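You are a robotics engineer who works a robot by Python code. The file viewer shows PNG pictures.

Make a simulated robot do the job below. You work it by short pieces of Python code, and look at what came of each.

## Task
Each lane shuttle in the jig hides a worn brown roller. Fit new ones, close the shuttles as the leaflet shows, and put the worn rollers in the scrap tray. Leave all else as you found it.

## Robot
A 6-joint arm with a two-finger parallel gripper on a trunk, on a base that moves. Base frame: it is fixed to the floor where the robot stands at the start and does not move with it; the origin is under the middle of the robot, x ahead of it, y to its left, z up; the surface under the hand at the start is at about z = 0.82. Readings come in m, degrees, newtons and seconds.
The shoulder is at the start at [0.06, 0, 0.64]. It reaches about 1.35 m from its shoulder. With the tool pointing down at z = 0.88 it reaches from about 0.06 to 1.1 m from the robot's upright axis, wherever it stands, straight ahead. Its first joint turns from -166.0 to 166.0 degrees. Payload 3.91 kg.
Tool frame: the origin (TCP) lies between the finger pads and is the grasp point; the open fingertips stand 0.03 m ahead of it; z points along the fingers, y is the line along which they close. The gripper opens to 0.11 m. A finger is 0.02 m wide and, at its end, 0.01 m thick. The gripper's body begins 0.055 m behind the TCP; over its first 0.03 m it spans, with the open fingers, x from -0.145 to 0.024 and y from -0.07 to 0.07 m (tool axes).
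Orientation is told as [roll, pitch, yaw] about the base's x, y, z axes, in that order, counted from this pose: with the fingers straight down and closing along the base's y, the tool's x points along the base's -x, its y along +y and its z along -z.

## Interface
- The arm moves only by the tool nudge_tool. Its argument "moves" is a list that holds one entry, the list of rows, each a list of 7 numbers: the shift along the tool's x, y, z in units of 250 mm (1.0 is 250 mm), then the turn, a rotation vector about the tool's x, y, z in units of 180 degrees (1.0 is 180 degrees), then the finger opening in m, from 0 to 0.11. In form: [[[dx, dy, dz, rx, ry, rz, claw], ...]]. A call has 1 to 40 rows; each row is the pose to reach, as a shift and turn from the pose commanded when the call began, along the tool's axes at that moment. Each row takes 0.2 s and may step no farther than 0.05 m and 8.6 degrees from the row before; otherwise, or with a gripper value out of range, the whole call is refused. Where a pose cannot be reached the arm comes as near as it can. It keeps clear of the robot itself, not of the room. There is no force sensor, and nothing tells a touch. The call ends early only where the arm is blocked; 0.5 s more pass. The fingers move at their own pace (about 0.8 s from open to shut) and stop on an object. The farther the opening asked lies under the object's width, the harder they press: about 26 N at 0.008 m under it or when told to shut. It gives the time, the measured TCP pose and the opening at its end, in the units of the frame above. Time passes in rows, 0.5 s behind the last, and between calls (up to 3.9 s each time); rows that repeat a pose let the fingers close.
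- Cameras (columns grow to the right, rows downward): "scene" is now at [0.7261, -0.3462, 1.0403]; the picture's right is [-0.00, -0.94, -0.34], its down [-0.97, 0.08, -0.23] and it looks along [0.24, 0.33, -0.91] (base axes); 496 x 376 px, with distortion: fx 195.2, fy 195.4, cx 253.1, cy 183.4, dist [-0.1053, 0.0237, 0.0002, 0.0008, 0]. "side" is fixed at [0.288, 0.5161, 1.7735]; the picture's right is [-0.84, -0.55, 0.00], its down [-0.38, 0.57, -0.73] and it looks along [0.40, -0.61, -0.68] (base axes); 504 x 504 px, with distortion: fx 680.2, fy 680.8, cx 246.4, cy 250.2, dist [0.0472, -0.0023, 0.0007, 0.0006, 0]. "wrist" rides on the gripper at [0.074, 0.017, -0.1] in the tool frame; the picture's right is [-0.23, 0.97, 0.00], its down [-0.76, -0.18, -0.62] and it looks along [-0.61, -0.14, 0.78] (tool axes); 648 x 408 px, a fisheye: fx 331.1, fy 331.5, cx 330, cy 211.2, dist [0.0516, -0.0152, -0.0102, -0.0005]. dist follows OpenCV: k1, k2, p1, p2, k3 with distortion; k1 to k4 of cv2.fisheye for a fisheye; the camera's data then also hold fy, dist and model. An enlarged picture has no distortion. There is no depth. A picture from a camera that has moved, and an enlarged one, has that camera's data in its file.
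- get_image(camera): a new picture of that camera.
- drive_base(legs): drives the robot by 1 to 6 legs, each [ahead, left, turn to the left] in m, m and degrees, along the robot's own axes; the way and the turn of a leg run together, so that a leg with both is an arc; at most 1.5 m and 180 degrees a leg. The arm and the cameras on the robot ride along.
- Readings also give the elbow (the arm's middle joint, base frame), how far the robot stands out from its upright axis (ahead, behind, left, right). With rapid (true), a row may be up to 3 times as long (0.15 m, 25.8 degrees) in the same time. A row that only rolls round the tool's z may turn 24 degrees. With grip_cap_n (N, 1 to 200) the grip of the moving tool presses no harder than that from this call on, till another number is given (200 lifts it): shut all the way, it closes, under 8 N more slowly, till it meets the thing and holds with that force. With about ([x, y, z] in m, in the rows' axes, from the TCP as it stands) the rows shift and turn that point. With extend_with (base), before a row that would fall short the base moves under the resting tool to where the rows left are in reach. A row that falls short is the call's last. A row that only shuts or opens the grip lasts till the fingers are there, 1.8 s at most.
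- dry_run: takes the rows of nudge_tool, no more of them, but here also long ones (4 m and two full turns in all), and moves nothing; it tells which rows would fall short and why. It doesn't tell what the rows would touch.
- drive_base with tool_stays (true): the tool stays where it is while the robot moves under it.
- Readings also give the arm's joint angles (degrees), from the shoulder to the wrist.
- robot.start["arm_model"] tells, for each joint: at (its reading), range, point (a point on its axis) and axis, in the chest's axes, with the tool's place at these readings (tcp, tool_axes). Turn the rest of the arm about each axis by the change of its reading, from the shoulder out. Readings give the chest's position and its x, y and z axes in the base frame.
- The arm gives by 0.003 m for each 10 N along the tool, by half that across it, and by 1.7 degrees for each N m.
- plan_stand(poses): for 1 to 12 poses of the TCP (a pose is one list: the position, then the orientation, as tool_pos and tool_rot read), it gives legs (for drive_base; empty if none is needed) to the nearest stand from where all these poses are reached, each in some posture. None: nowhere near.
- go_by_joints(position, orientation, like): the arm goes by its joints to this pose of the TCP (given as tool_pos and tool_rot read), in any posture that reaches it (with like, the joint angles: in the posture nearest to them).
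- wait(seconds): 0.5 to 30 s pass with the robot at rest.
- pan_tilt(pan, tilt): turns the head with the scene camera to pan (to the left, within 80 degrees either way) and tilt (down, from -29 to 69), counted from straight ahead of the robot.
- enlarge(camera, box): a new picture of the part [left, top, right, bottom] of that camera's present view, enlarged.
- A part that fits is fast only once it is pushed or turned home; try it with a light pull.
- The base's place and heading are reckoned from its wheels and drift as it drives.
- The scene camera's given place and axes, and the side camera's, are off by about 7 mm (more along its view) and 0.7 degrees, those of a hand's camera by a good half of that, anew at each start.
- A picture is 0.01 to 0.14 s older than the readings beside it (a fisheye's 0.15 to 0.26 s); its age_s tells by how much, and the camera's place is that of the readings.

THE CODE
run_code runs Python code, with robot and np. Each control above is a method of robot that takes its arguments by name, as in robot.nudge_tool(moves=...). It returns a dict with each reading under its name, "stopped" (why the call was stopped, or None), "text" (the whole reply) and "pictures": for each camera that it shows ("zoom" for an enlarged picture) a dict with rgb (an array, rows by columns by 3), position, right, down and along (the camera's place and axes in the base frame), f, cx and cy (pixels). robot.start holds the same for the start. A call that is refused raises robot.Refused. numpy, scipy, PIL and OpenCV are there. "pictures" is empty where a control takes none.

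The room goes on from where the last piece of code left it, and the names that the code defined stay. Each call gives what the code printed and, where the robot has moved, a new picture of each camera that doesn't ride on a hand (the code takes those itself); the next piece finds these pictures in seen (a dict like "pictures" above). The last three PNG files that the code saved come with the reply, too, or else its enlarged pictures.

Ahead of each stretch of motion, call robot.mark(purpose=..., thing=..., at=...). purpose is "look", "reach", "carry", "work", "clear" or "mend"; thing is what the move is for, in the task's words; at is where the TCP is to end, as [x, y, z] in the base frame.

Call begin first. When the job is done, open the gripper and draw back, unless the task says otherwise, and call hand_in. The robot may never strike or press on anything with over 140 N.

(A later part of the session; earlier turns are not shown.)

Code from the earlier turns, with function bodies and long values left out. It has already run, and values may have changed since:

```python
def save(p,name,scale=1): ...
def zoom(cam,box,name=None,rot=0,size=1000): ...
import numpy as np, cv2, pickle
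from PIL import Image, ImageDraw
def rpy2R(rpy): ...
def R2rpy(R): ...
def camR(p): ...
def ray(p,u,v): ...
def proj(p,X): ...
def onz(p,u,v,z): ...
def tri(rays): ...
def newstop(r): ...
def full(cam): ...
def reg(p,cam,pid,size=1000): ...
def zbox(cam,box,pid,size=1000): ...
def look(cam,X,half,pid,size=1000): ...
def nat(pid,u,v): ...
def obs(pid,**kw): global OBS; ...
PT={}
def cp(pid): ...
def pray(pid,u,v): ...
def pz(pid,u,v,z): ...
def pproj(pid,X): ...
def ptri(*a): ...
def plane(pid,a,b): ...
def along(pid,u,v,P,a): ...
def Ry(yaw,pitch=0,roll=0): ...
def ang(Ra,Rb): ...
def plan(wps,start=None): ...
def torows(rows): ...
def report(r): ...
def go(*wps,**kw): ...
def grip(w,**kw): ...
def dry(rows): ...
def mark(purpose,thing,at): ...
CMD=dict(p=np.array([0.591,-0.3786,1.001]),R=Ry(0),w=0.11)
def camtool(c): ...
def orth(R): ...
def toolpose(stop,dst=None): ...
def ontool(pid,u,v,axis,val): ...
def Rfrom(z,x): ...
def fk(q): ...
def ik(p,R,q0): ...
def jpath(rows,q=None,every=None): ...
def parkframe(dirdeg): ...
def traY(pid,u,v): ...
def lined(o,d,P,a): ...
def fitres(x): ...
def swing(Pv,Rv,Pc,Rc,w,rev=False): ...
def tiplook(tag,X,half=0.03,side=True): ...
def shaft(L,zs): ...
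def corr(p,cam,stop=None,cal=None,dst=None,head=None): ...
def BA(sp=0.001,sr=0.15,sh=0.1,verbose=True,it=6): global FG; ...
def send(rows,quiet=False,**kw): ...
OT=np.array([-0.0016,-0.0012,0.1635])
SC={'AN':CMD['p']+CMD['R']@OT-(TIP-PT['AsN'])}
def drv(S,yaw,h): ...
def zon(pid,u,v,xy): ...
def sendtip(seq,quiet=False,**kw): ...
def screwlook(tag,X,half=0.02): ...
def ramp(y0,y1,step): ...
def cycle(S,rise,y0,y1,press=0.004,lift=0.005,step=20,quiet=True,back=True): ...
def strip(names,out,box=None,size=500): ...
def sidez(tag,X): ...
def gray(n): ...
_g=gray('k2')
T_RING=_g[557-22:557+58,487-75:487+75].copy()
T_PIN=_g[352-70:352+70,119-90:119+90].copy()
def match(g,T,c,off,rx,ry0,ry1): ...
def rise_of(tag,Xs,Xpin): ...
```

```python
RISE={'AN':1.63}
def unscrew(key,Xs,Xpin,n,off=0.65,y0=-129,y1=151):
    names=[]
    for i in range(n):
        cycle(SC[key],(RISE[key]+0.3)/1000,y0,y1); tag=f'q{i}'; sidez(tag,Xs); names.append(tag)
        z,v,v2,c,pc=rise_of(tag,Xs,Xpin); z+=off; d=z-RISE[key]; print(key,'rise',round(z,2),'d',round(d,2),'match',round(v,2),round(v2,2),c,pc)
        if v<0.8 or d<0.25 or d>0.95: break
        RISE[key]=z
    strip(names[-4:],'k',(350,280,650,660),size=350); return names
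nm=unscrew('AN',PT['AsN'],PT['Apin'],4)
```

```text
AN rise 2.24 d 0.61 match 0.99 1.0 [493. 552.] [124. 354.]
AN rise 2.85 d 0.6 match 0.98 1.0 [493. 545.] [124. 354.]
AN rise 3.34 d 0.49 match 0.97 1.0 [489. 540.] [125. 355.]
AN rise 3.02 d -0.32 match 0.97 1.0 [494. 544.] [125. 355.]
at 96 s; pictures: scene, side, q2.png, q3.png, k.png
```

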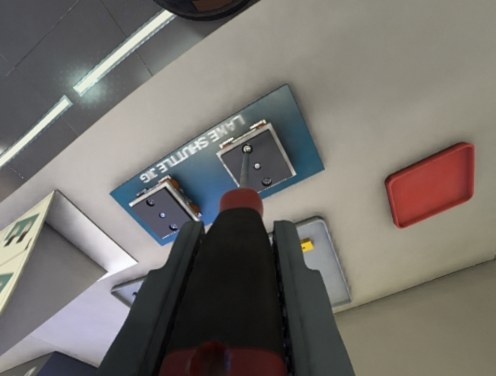

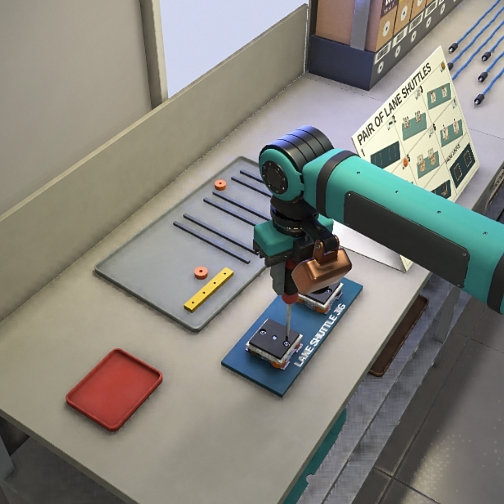

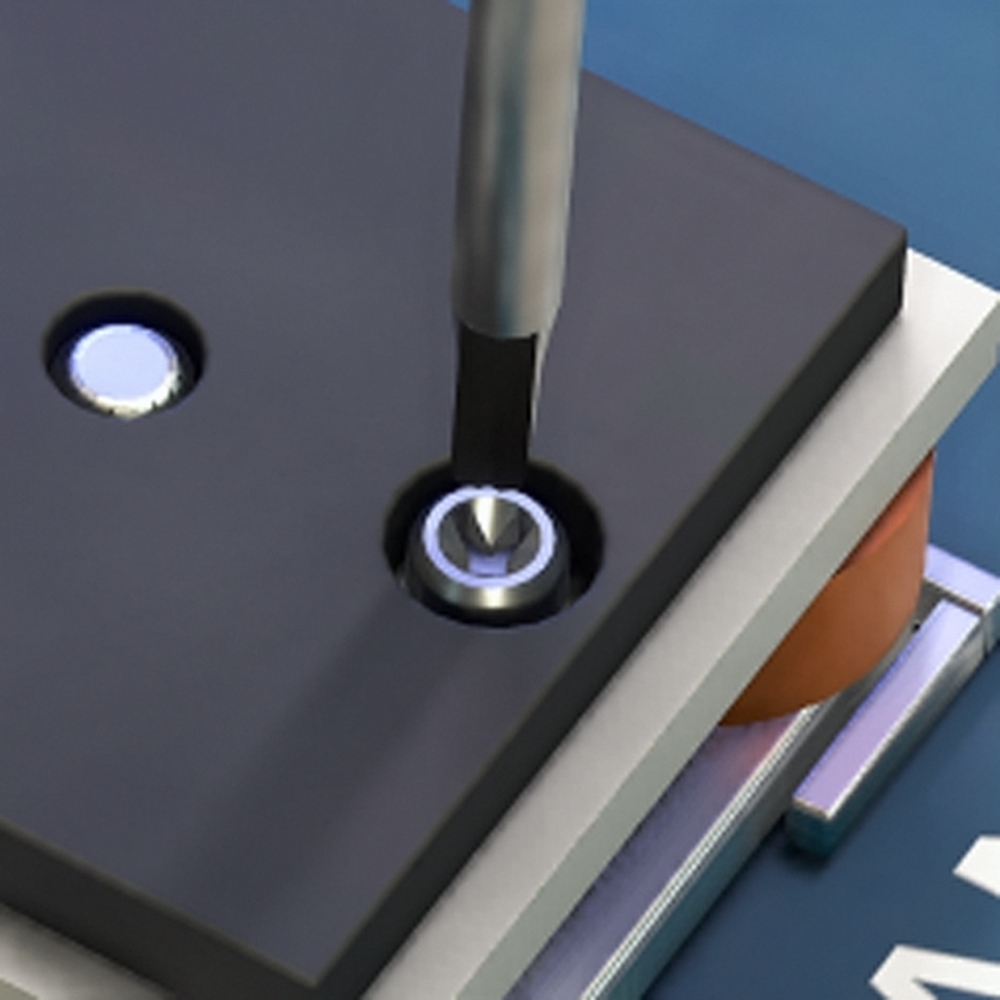

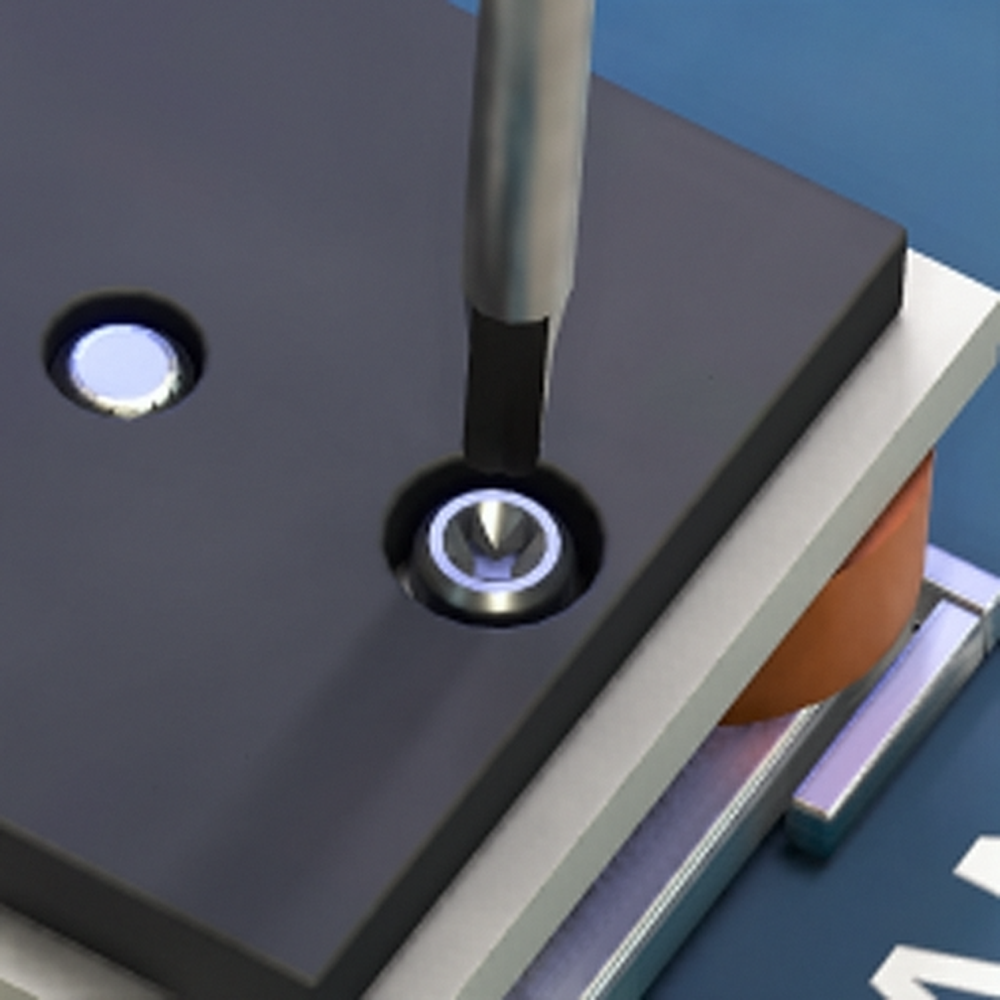

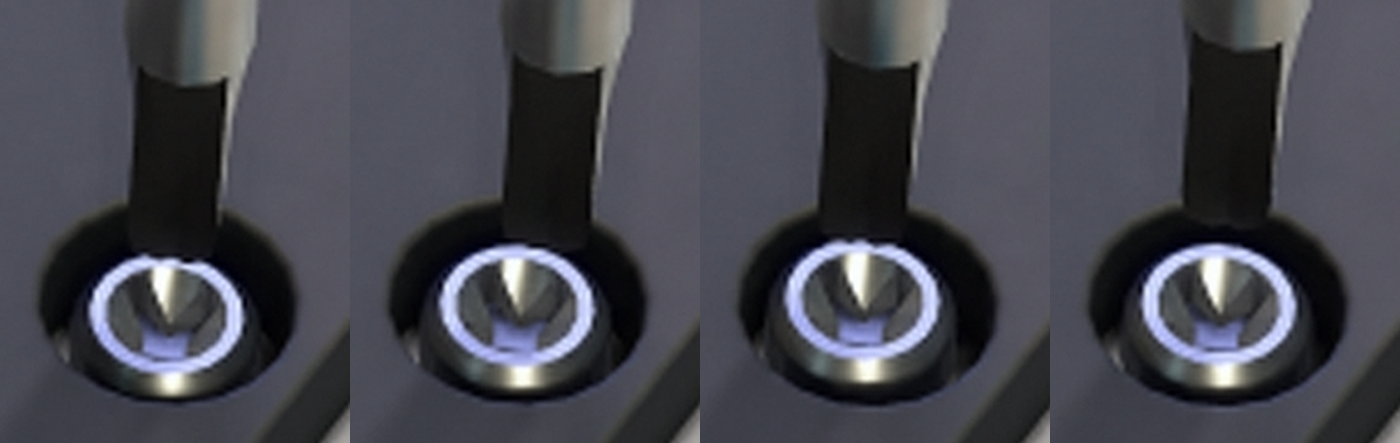

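```python
def transfer(S,yaw,h=0.006,top=0.011):
    tip=CMD['p']+CMD['R']@OT; ys=ramp(CMD['yaw'],yaw,22) if abs(yaw-CMD['yaw'])>40 else list(np.linspace(CMD['yaw'],yaw,7)[1:]); n=len(ys); seq=[]
    for i,y in enumerate(ys):
        s=(i+1)/n; f=np.clip((s-0.08)/0.75,0,1); f=f*f*(3-2*f)
        X=tip+(S+[0,0,h]-tip)*f; X[2]=max(tip[2]+(S[2]+h-tip[2])*s, S[2]+top if s<0.85 else -1)
        seq.append((X,y))
    return sendtip(seq,rapid=True)
SC['AF']=SC['AN']+(PT['AsF']-PT['AsN'])+[0.0002,0.0002,0]
mark('work','far screw of the left shuttle',drv(SC['AF'],-104,-0.004)[0])
transfer(SC['AF'],-104,h=0.005)
screwlook('g1',PT['AsF'])
```

```text
t 99.1 pos [0.6902, -0.1363, 1.0261] rot [-0.2, 0.1, -103.8] w 0.0326 J [12.4, 4.5, 0.0, 89.5, 0.1, 85.9, 91.5] | err mm [-2.4  0.8  1. ] deg [0.15 0.17 0.2 ] stopped None
at 99 s; pictures: scene, side, g1_sd.png, g1_wr.png, g1_sc.png
```

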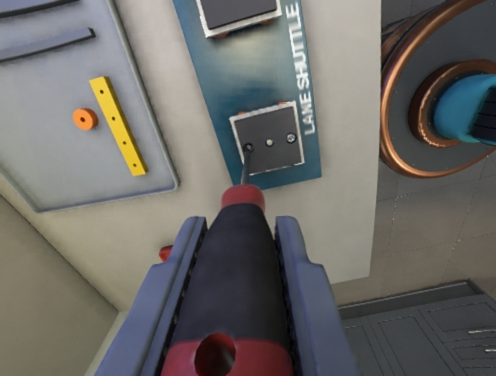

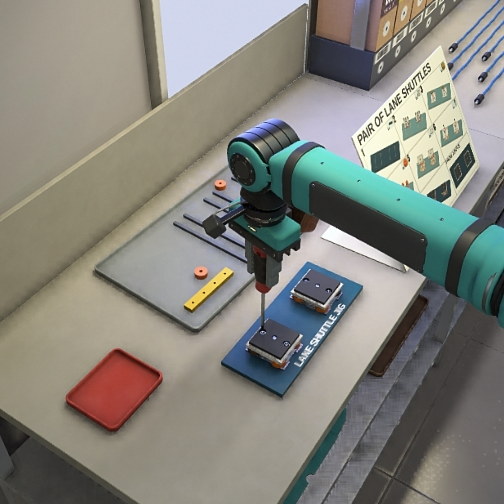

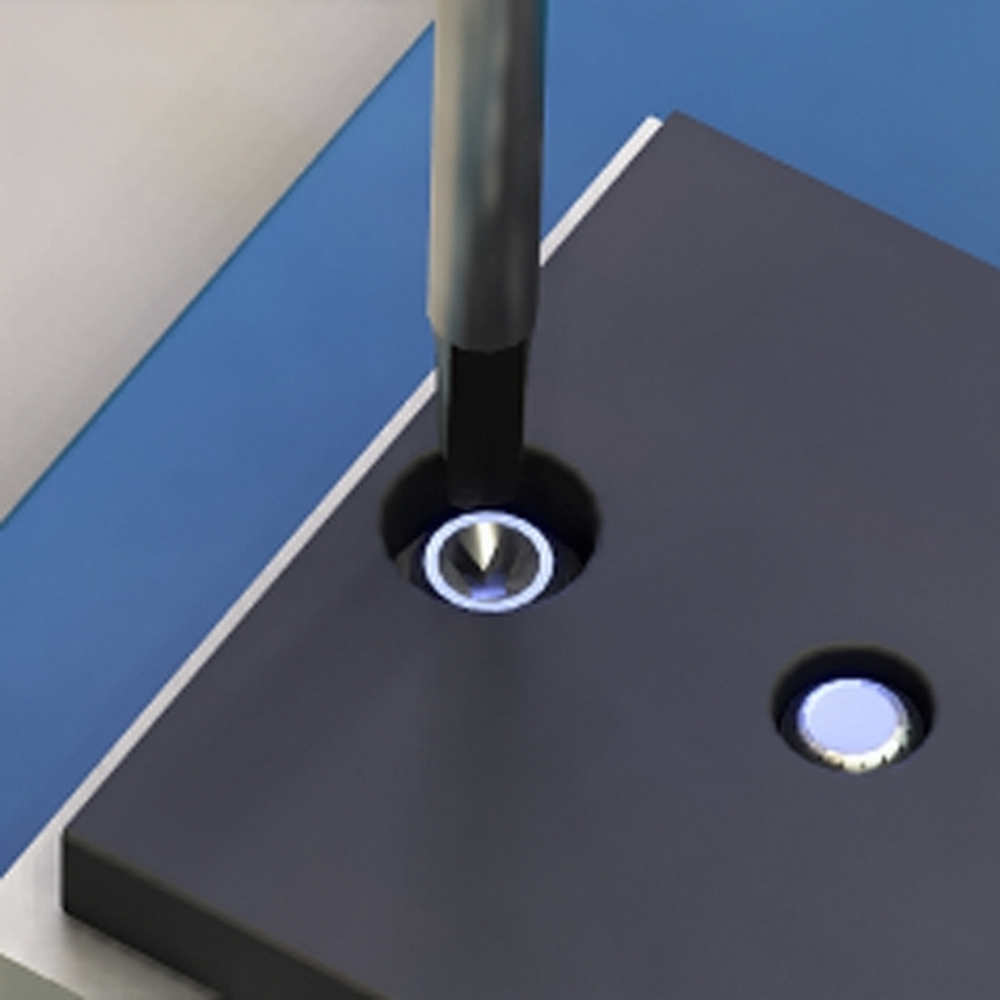

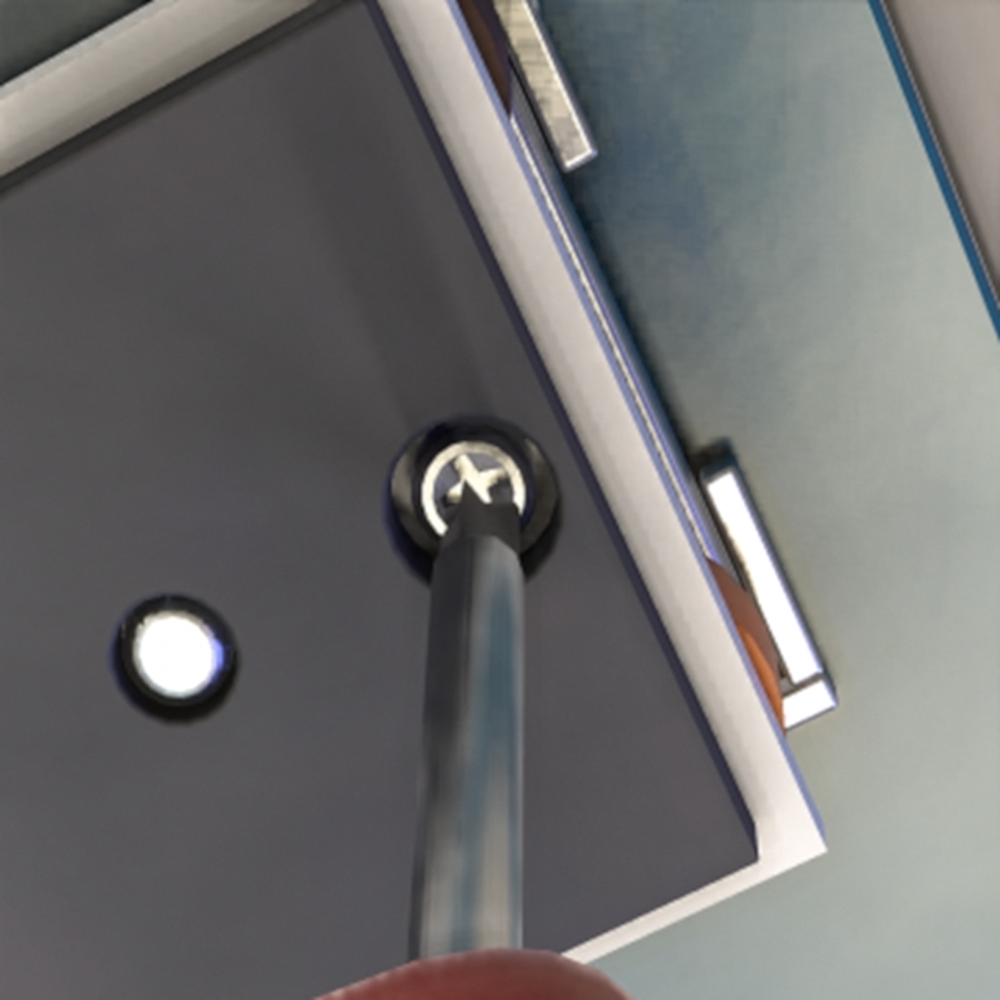

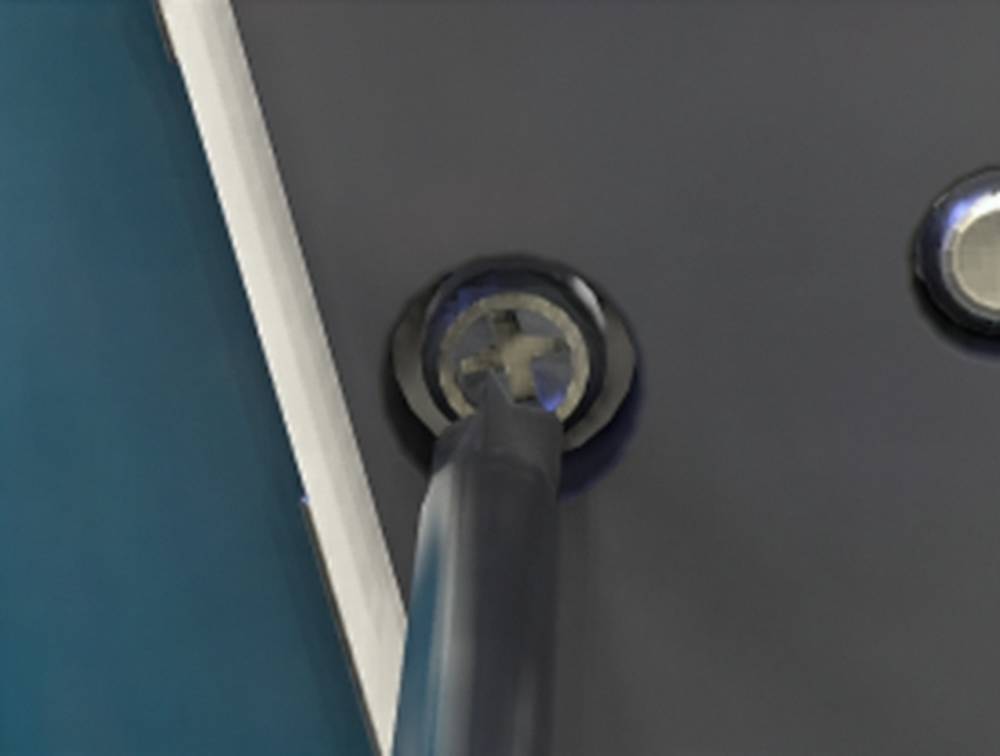

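```python
SC['AF']+=np.array([-0.0004,0,0])
z0=rise_of('g1_sd',PT['AsF'],PT['Apin']); print(z0)
OFF={'AN':0.65,'AF':-z0[0]}; RISE['AF']=0.0
def unscrew(key,Xs,Xpin,strokes,chk=True):
    names=[]
    for i,(y0,y1) in enumerate(strokes):
        cycle(SC[key],(RISE[key]+0.3)/1000,y0,y1); tag=f'q{i}'; sidez(tag,Xs); names.append(tag)
        z,v,v2,c,pc=rise_of(tag,Xs,Xpin); z+=OFF[key]; d=z-RISE[key]; print(key,'rise',round(z,2),'d',round(d,2),'match',round(v,2),round(v2,2),c,pc,c-pc)
        if v>0.8: RISE[key]=z
        if chk and (v<0.8 or d<0.2 or d>1.0): break
    strip(names[-4:],'k',(350,280,650,660),size=350); return names
nm=unscrew('AF',PT['AsF'],PT['Apin'],[(-104,150)]+[(-130,150)]*4+[(-130,157)])
```

```text
(np.float64(-0.49180373777208175), 0.874585747718811, 0.9981377124786377, array([488., 563.]), array([854., 710.]))
AF rise 0.43 d 0.43 match 0.93 1.0 [488. 556.] [853. 708.] [-365. -152.]
AF rise 1.04 d 0.6 match 0.94 1.0 [487. 549.] [853. 708.] [-366. -159.]
AF rise 1.56 d 0.52 match 0.98 1.0 [487. 543.] [853. 708.] [-366. -165.]
AF rise 2.17 d 0.61 match 0.97 1.0 [492. 539.] [856. 711.] [-364. -172.]
AF rise 2.86 d 0.69 match 0.96 1.0 [491. 531.] [855. 711.] [-364. -180.]
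AF rise 2.6 d -0.26 match 0.96 1.0 [487. 531.] [851. 708.] [-364. -177.]
at 141 s; pictures: scene, side, q4.png, q5.png, k.png
```

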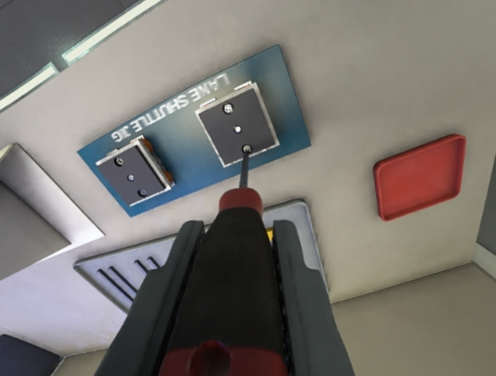

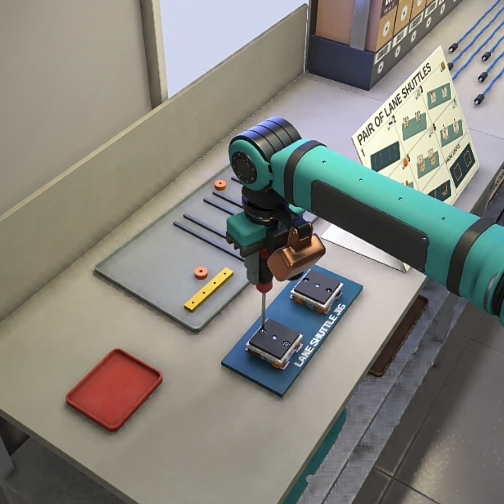

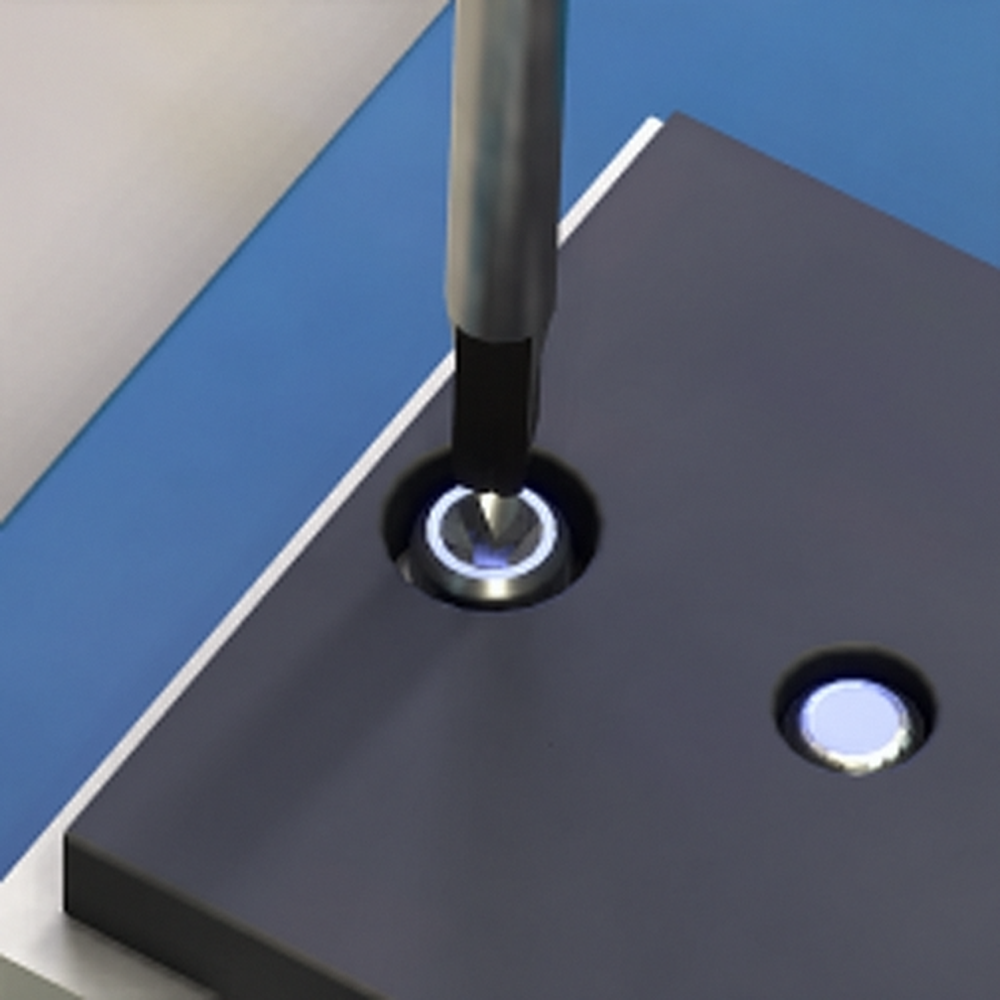

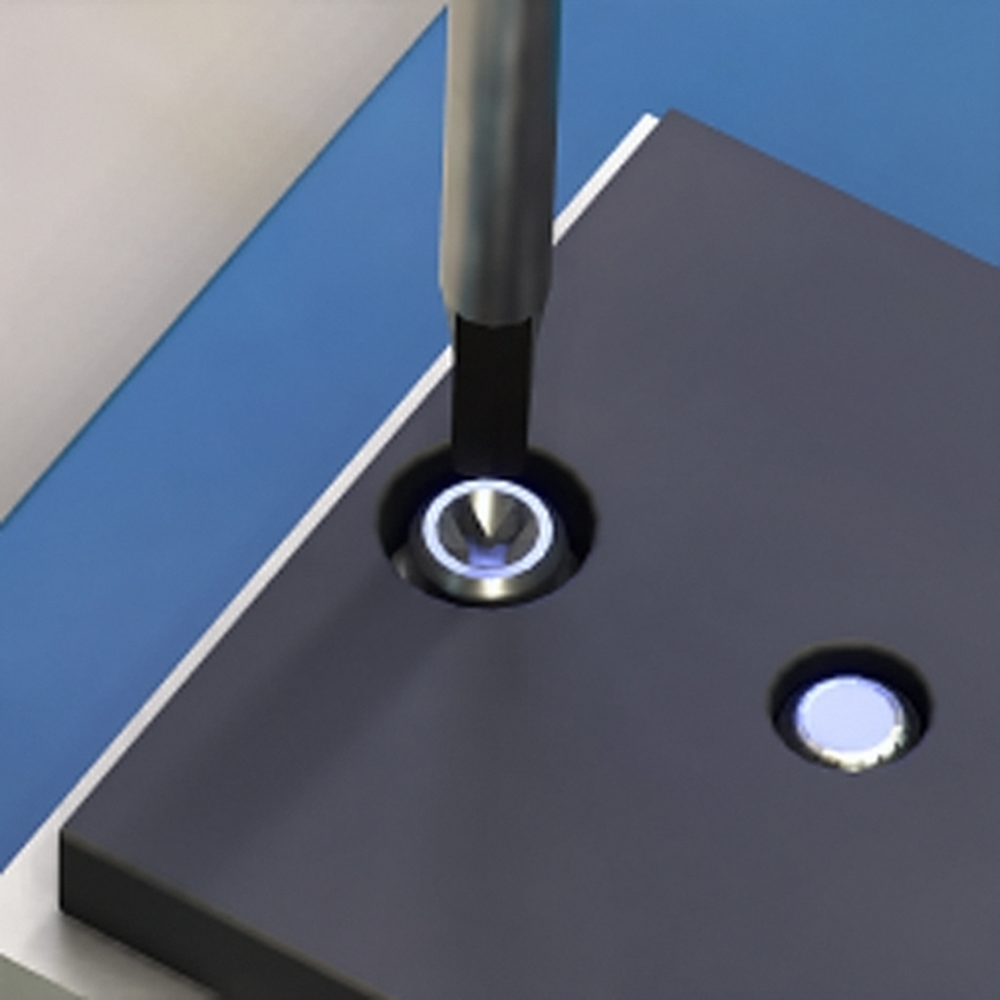

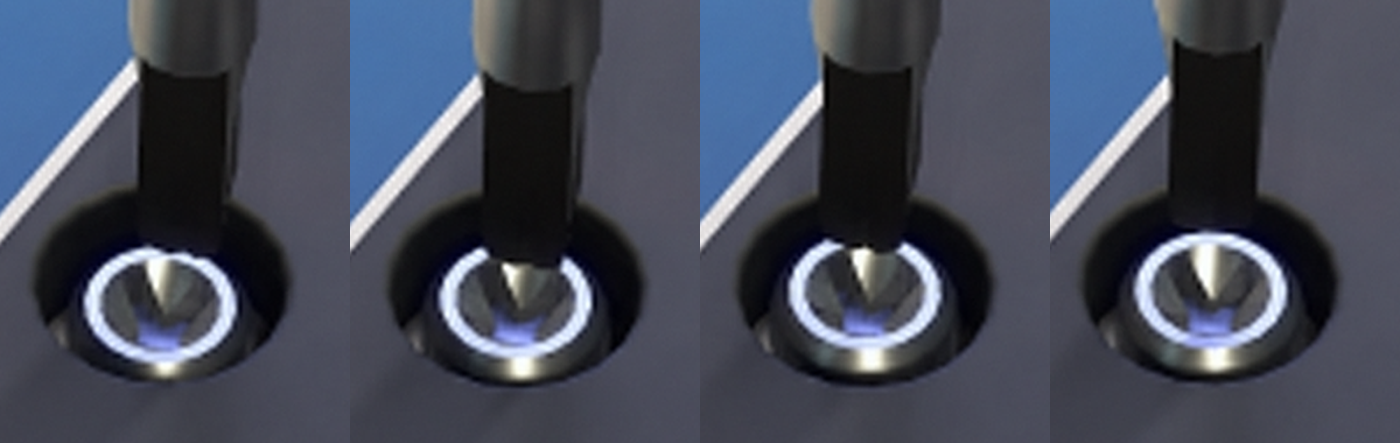

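```python
SC['BF']=SC['AF']+(PT['BsF']-PT['AsF'])+[-0.0004,-0.0001,0]
mark('work','far screw of the right shuttle',drv(SC['BF'],-194,-0.004)[0])
transfer(SC['BF'],-194,h=0.005,top=0.013)
screwlook('g1',PT['BsF'])
```

```text
t 145.4 pos [0.6893, -0.2902, 1.027] rot [0.0, 0.1, 166.2] w 0.0328 J [24.7, 9.1, 0.0, 84.0, 0.0, 86.7, 169.2] | err mm [-1.7  0.1  2. ] deg [-0.02 -0.1   0.2 ] stopped None
at 145 s; pictures: scene, side, g1_sd.png, g1_wr.png, g1_sc.png
```

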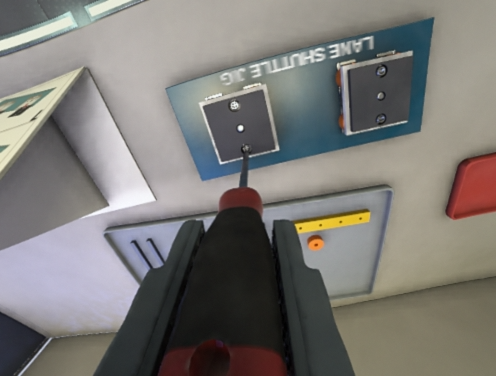

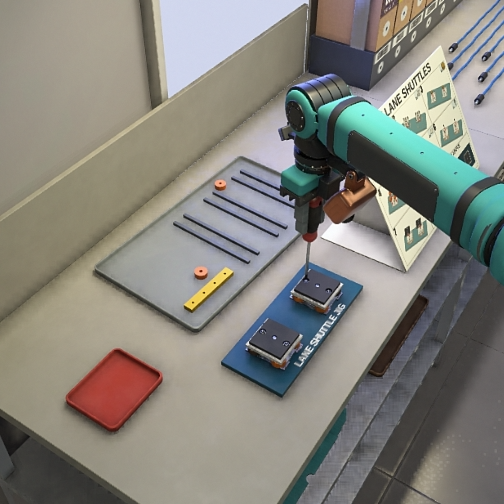

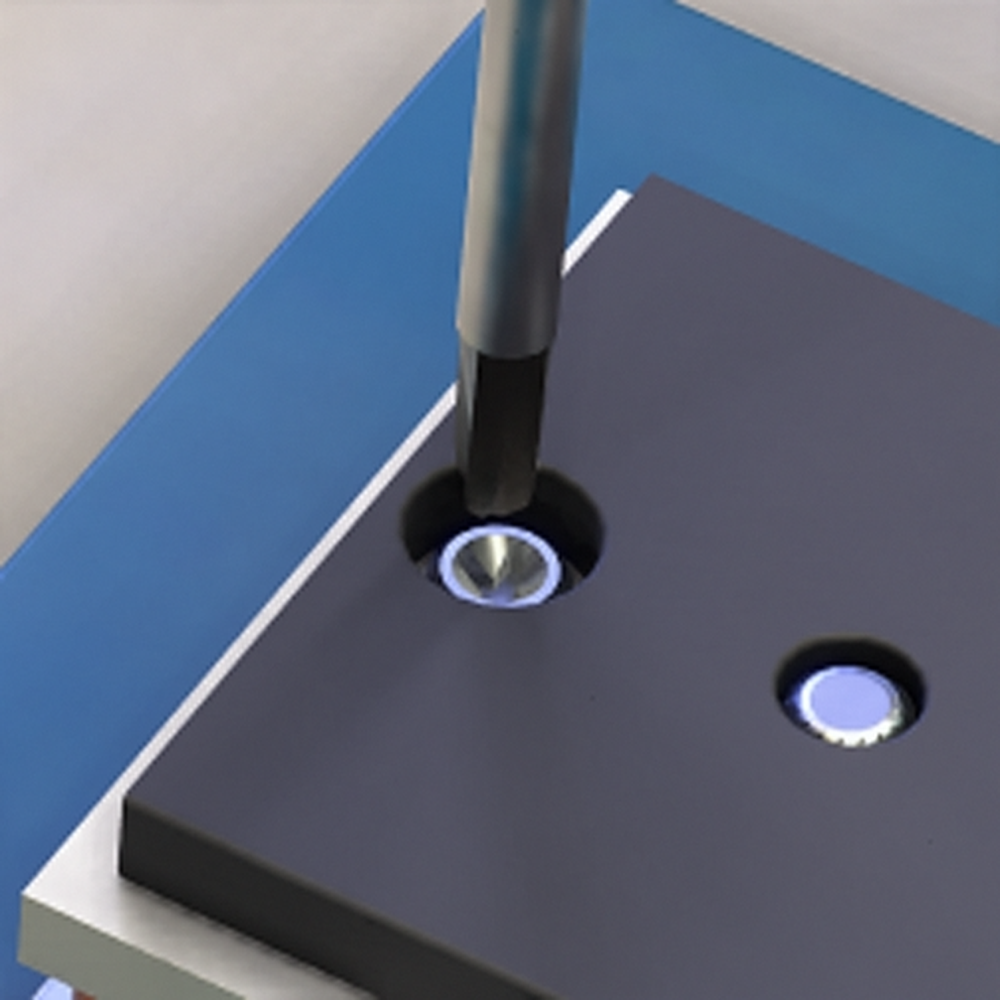

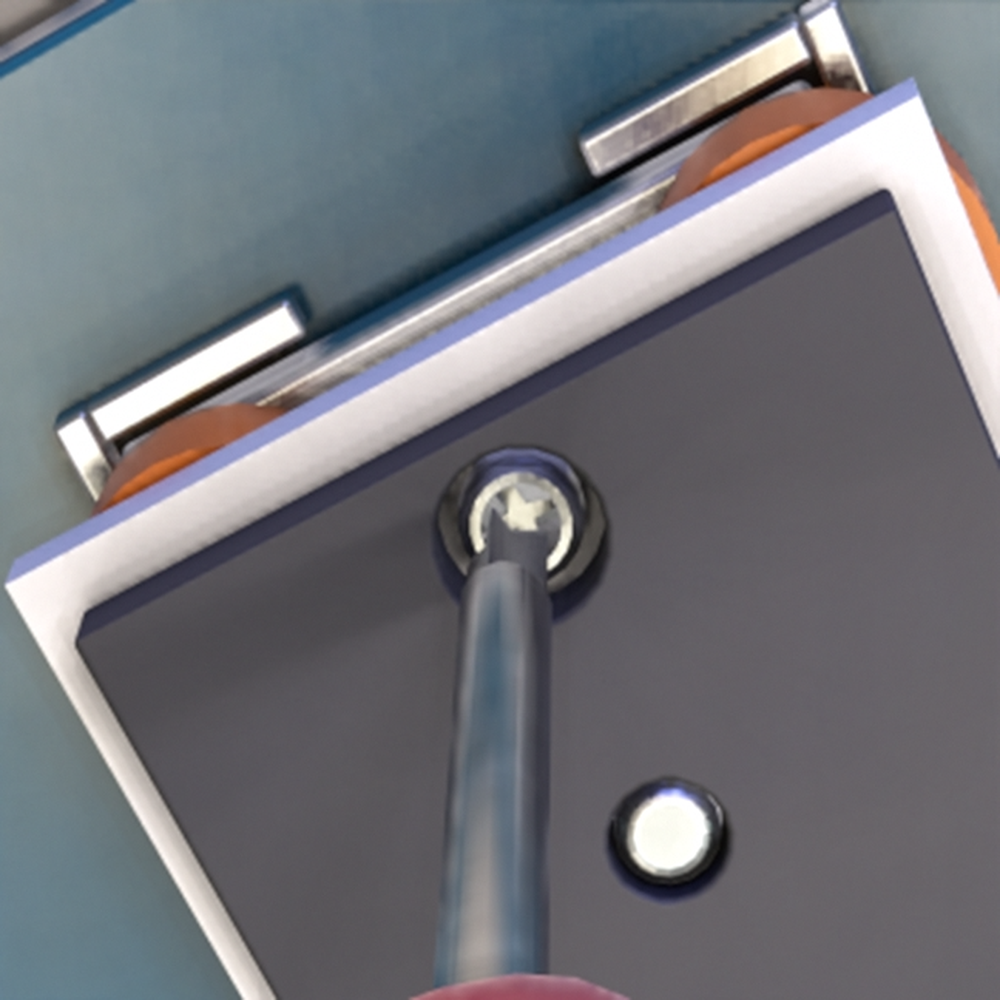

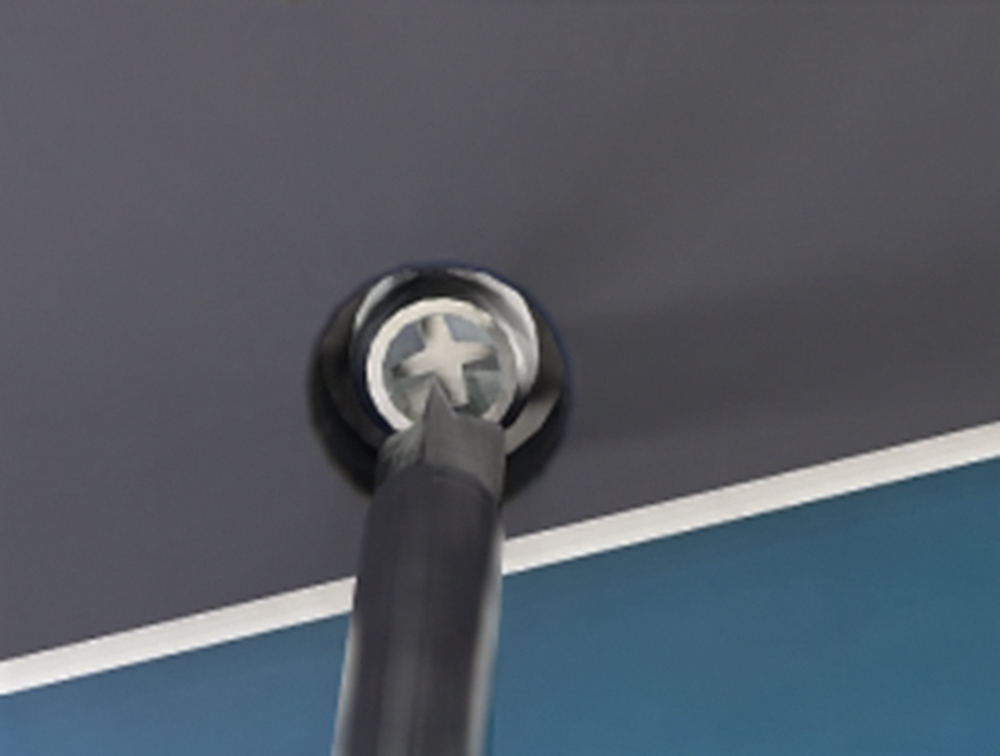

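```python
TA=(T_RING,T_PIN)
_g=gray('g1_sd'); TB=(_g[566-22:566+58,501-75:501+75].copy(),_g[692-70:692+70,850-90:850+90].copy())
T_RING,T_PIN=cv2.resize(TA[0],None,fx=1,fy=1),TB[1]
_g2=cv2.warpAffine(gray('k2'),np.array([[0.91,0,487*0.09],[0,0.85,557*0.15]]),(1000,1000)); T_RING=_g2[557-22:557+50,487-75:487+75].copy(); TB=(T_RING,T_PIN)
z0=rise_of('g1_sd',PT['BsF'],PT['Bpin']); print(z0)
OFF['BF']=-z0[0]; RISE['BF']=0.0
SC['BF']+=np.array([0,-0.0002,0])
nm=unscrew('BF',PT['BsF'],PT['Bpin'],[(-194,144)]+[(-136,144)]*4+[(-46,144)])
```

```text
(np.float64(-0.4076550373798014), 0.8379480838775635, 1.0, array([500., 569.]), array([850., 692.]))
BF rise 0.51 d 0.51 match 0.91 1.0 [505. 552.] [855. 681.] [-350. -129.]
BF rise 1.21 d 0.69 match 0.91 1.0 [510. 545.] [859. 682.] [-349. -137.]
BF rise 1.72 d 0.51 match 0.94 1.0 [510. 539.] [859. 682.] [-349. -143.]
BF rise 2.06 d 0.34 match 0.93 1.0 [499. 538.] [849. 685.] [-350. -147.]
BF rise 2.66 d 0.6 match 0.92 1.0 [501. 530.] [851. 684.] [-350. -154.]
BF rise 2.8 d 0.14 match 0.93 1.0 [507. 530.] [850. 685.] [-343. -155.]
at 186 s; pictures: scene, side, q4.png, q5.png, k.png
```

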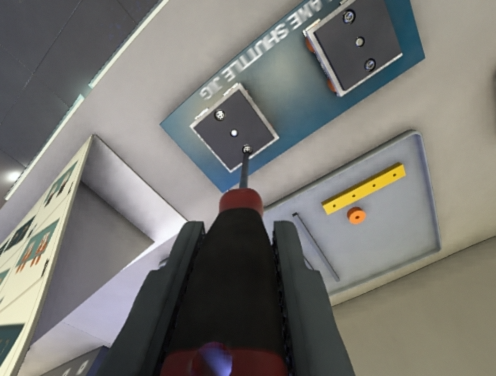

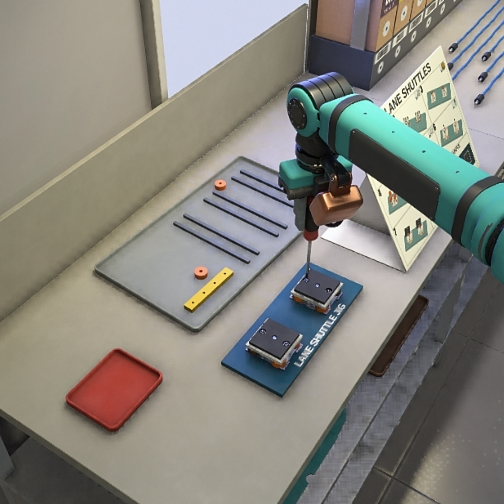

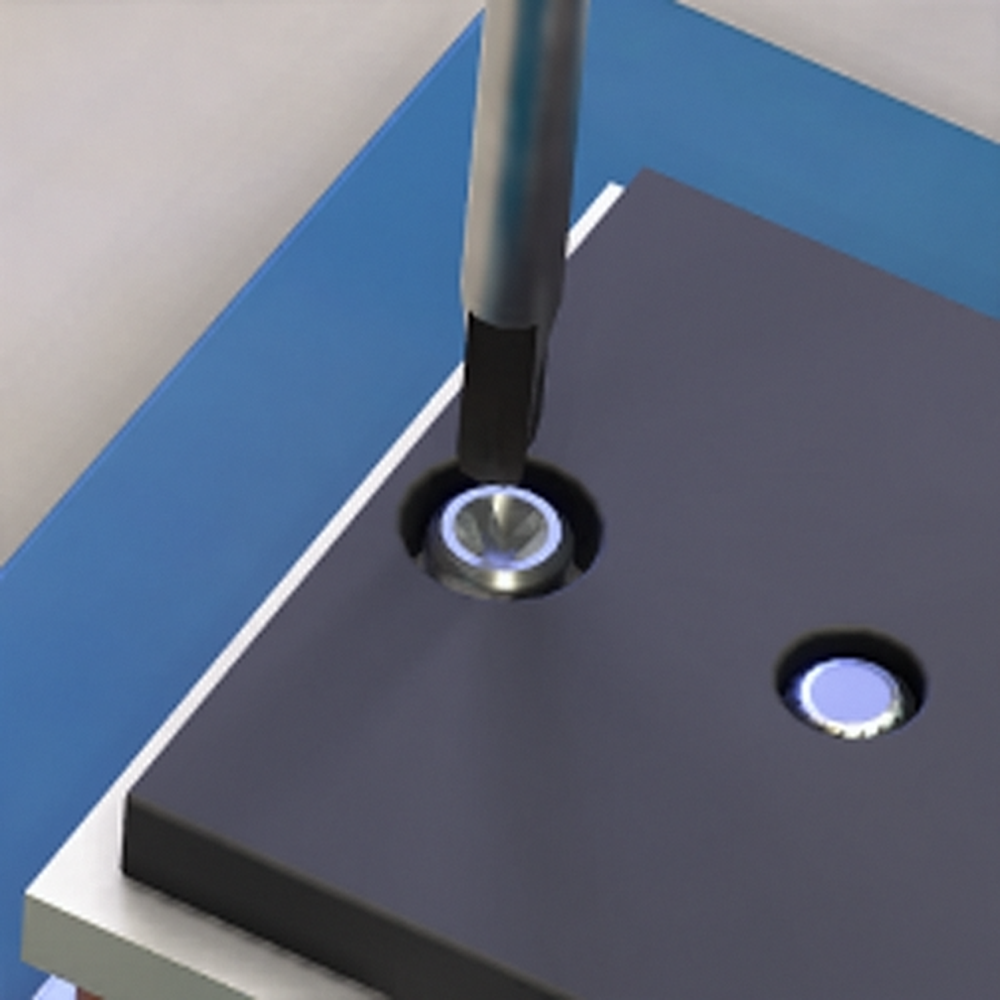

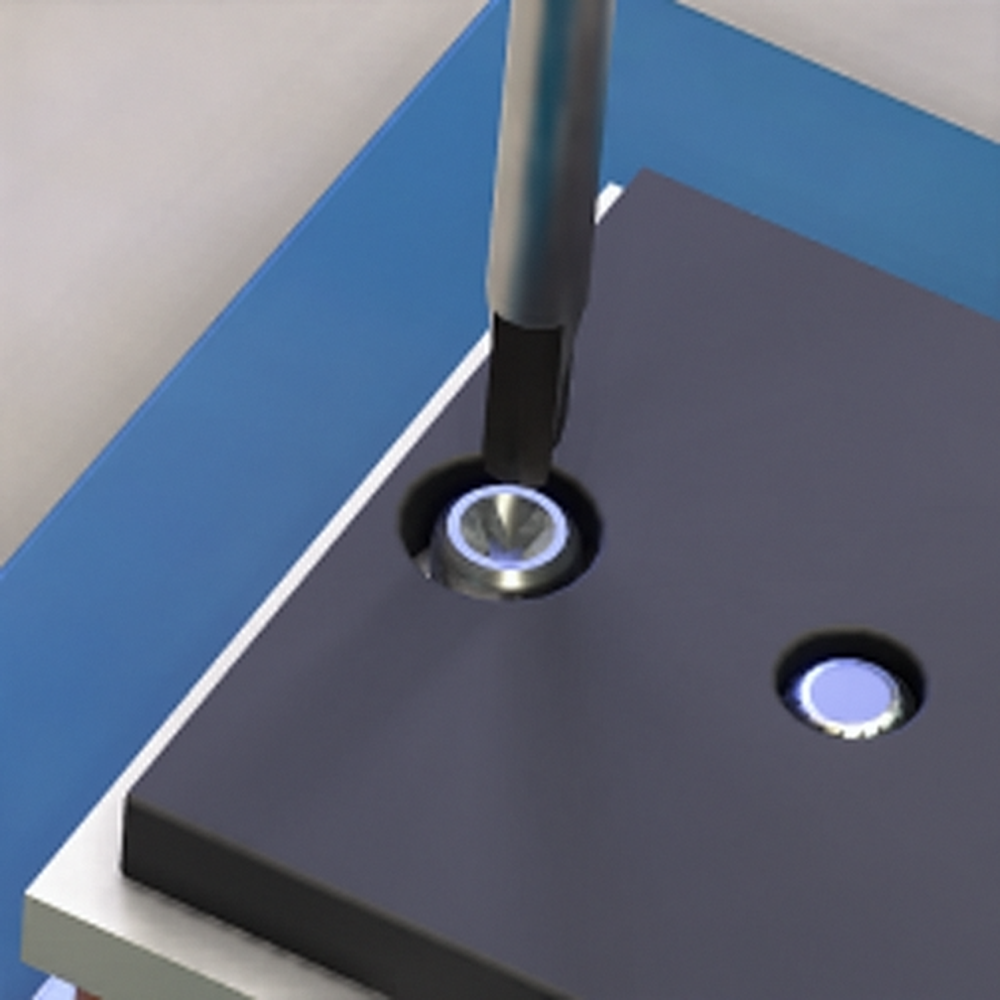

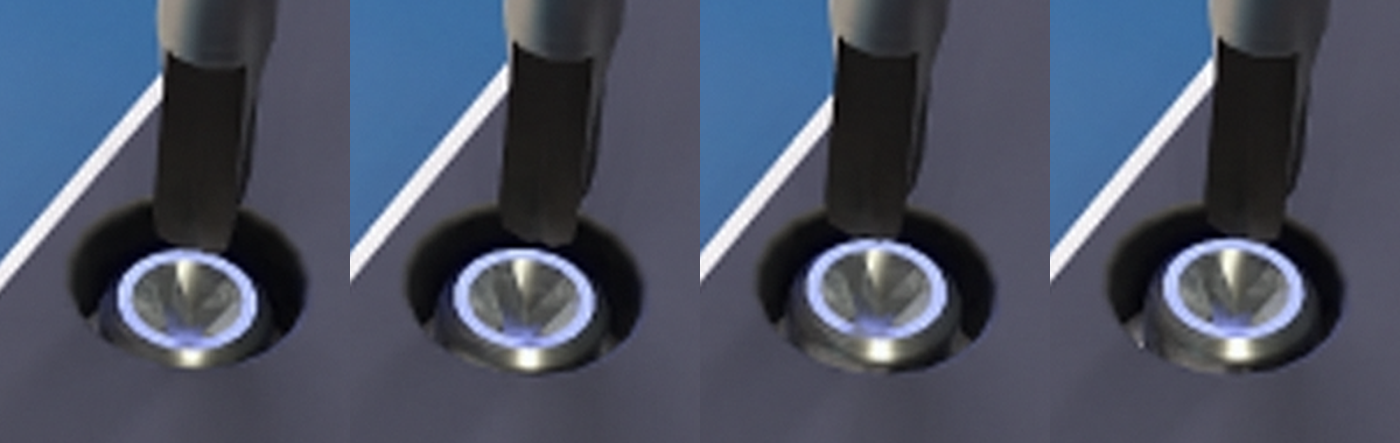

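```python
SC['BN']=SC['BF']+(PT['BsN']-PT['BsF'])+[0.0003,0,0]
mark('work','near screw of the right shuttle',drv(SC['BN'],-195,-0.004)[0])
transfer(SC['BN'],-195,h=0.005,top=0.011)
screwlook('g1',PT['BsN'])
```

```text
t 190.6 pos [0.6433, -0.2893, 1.0265] rot [0.1, -0.2, 165.1] w 0.0328 J [26.4, 5.0, 0.0, 89.0, -0.1, 86.0, 168.5] | err mm [0.  1.2 1.5] deg [-0.05  0.22  0.1 ] stopped None
at 191 s; pictures: scene, side, g1_sd.png, g1_wr.png, g1_sc.png
```

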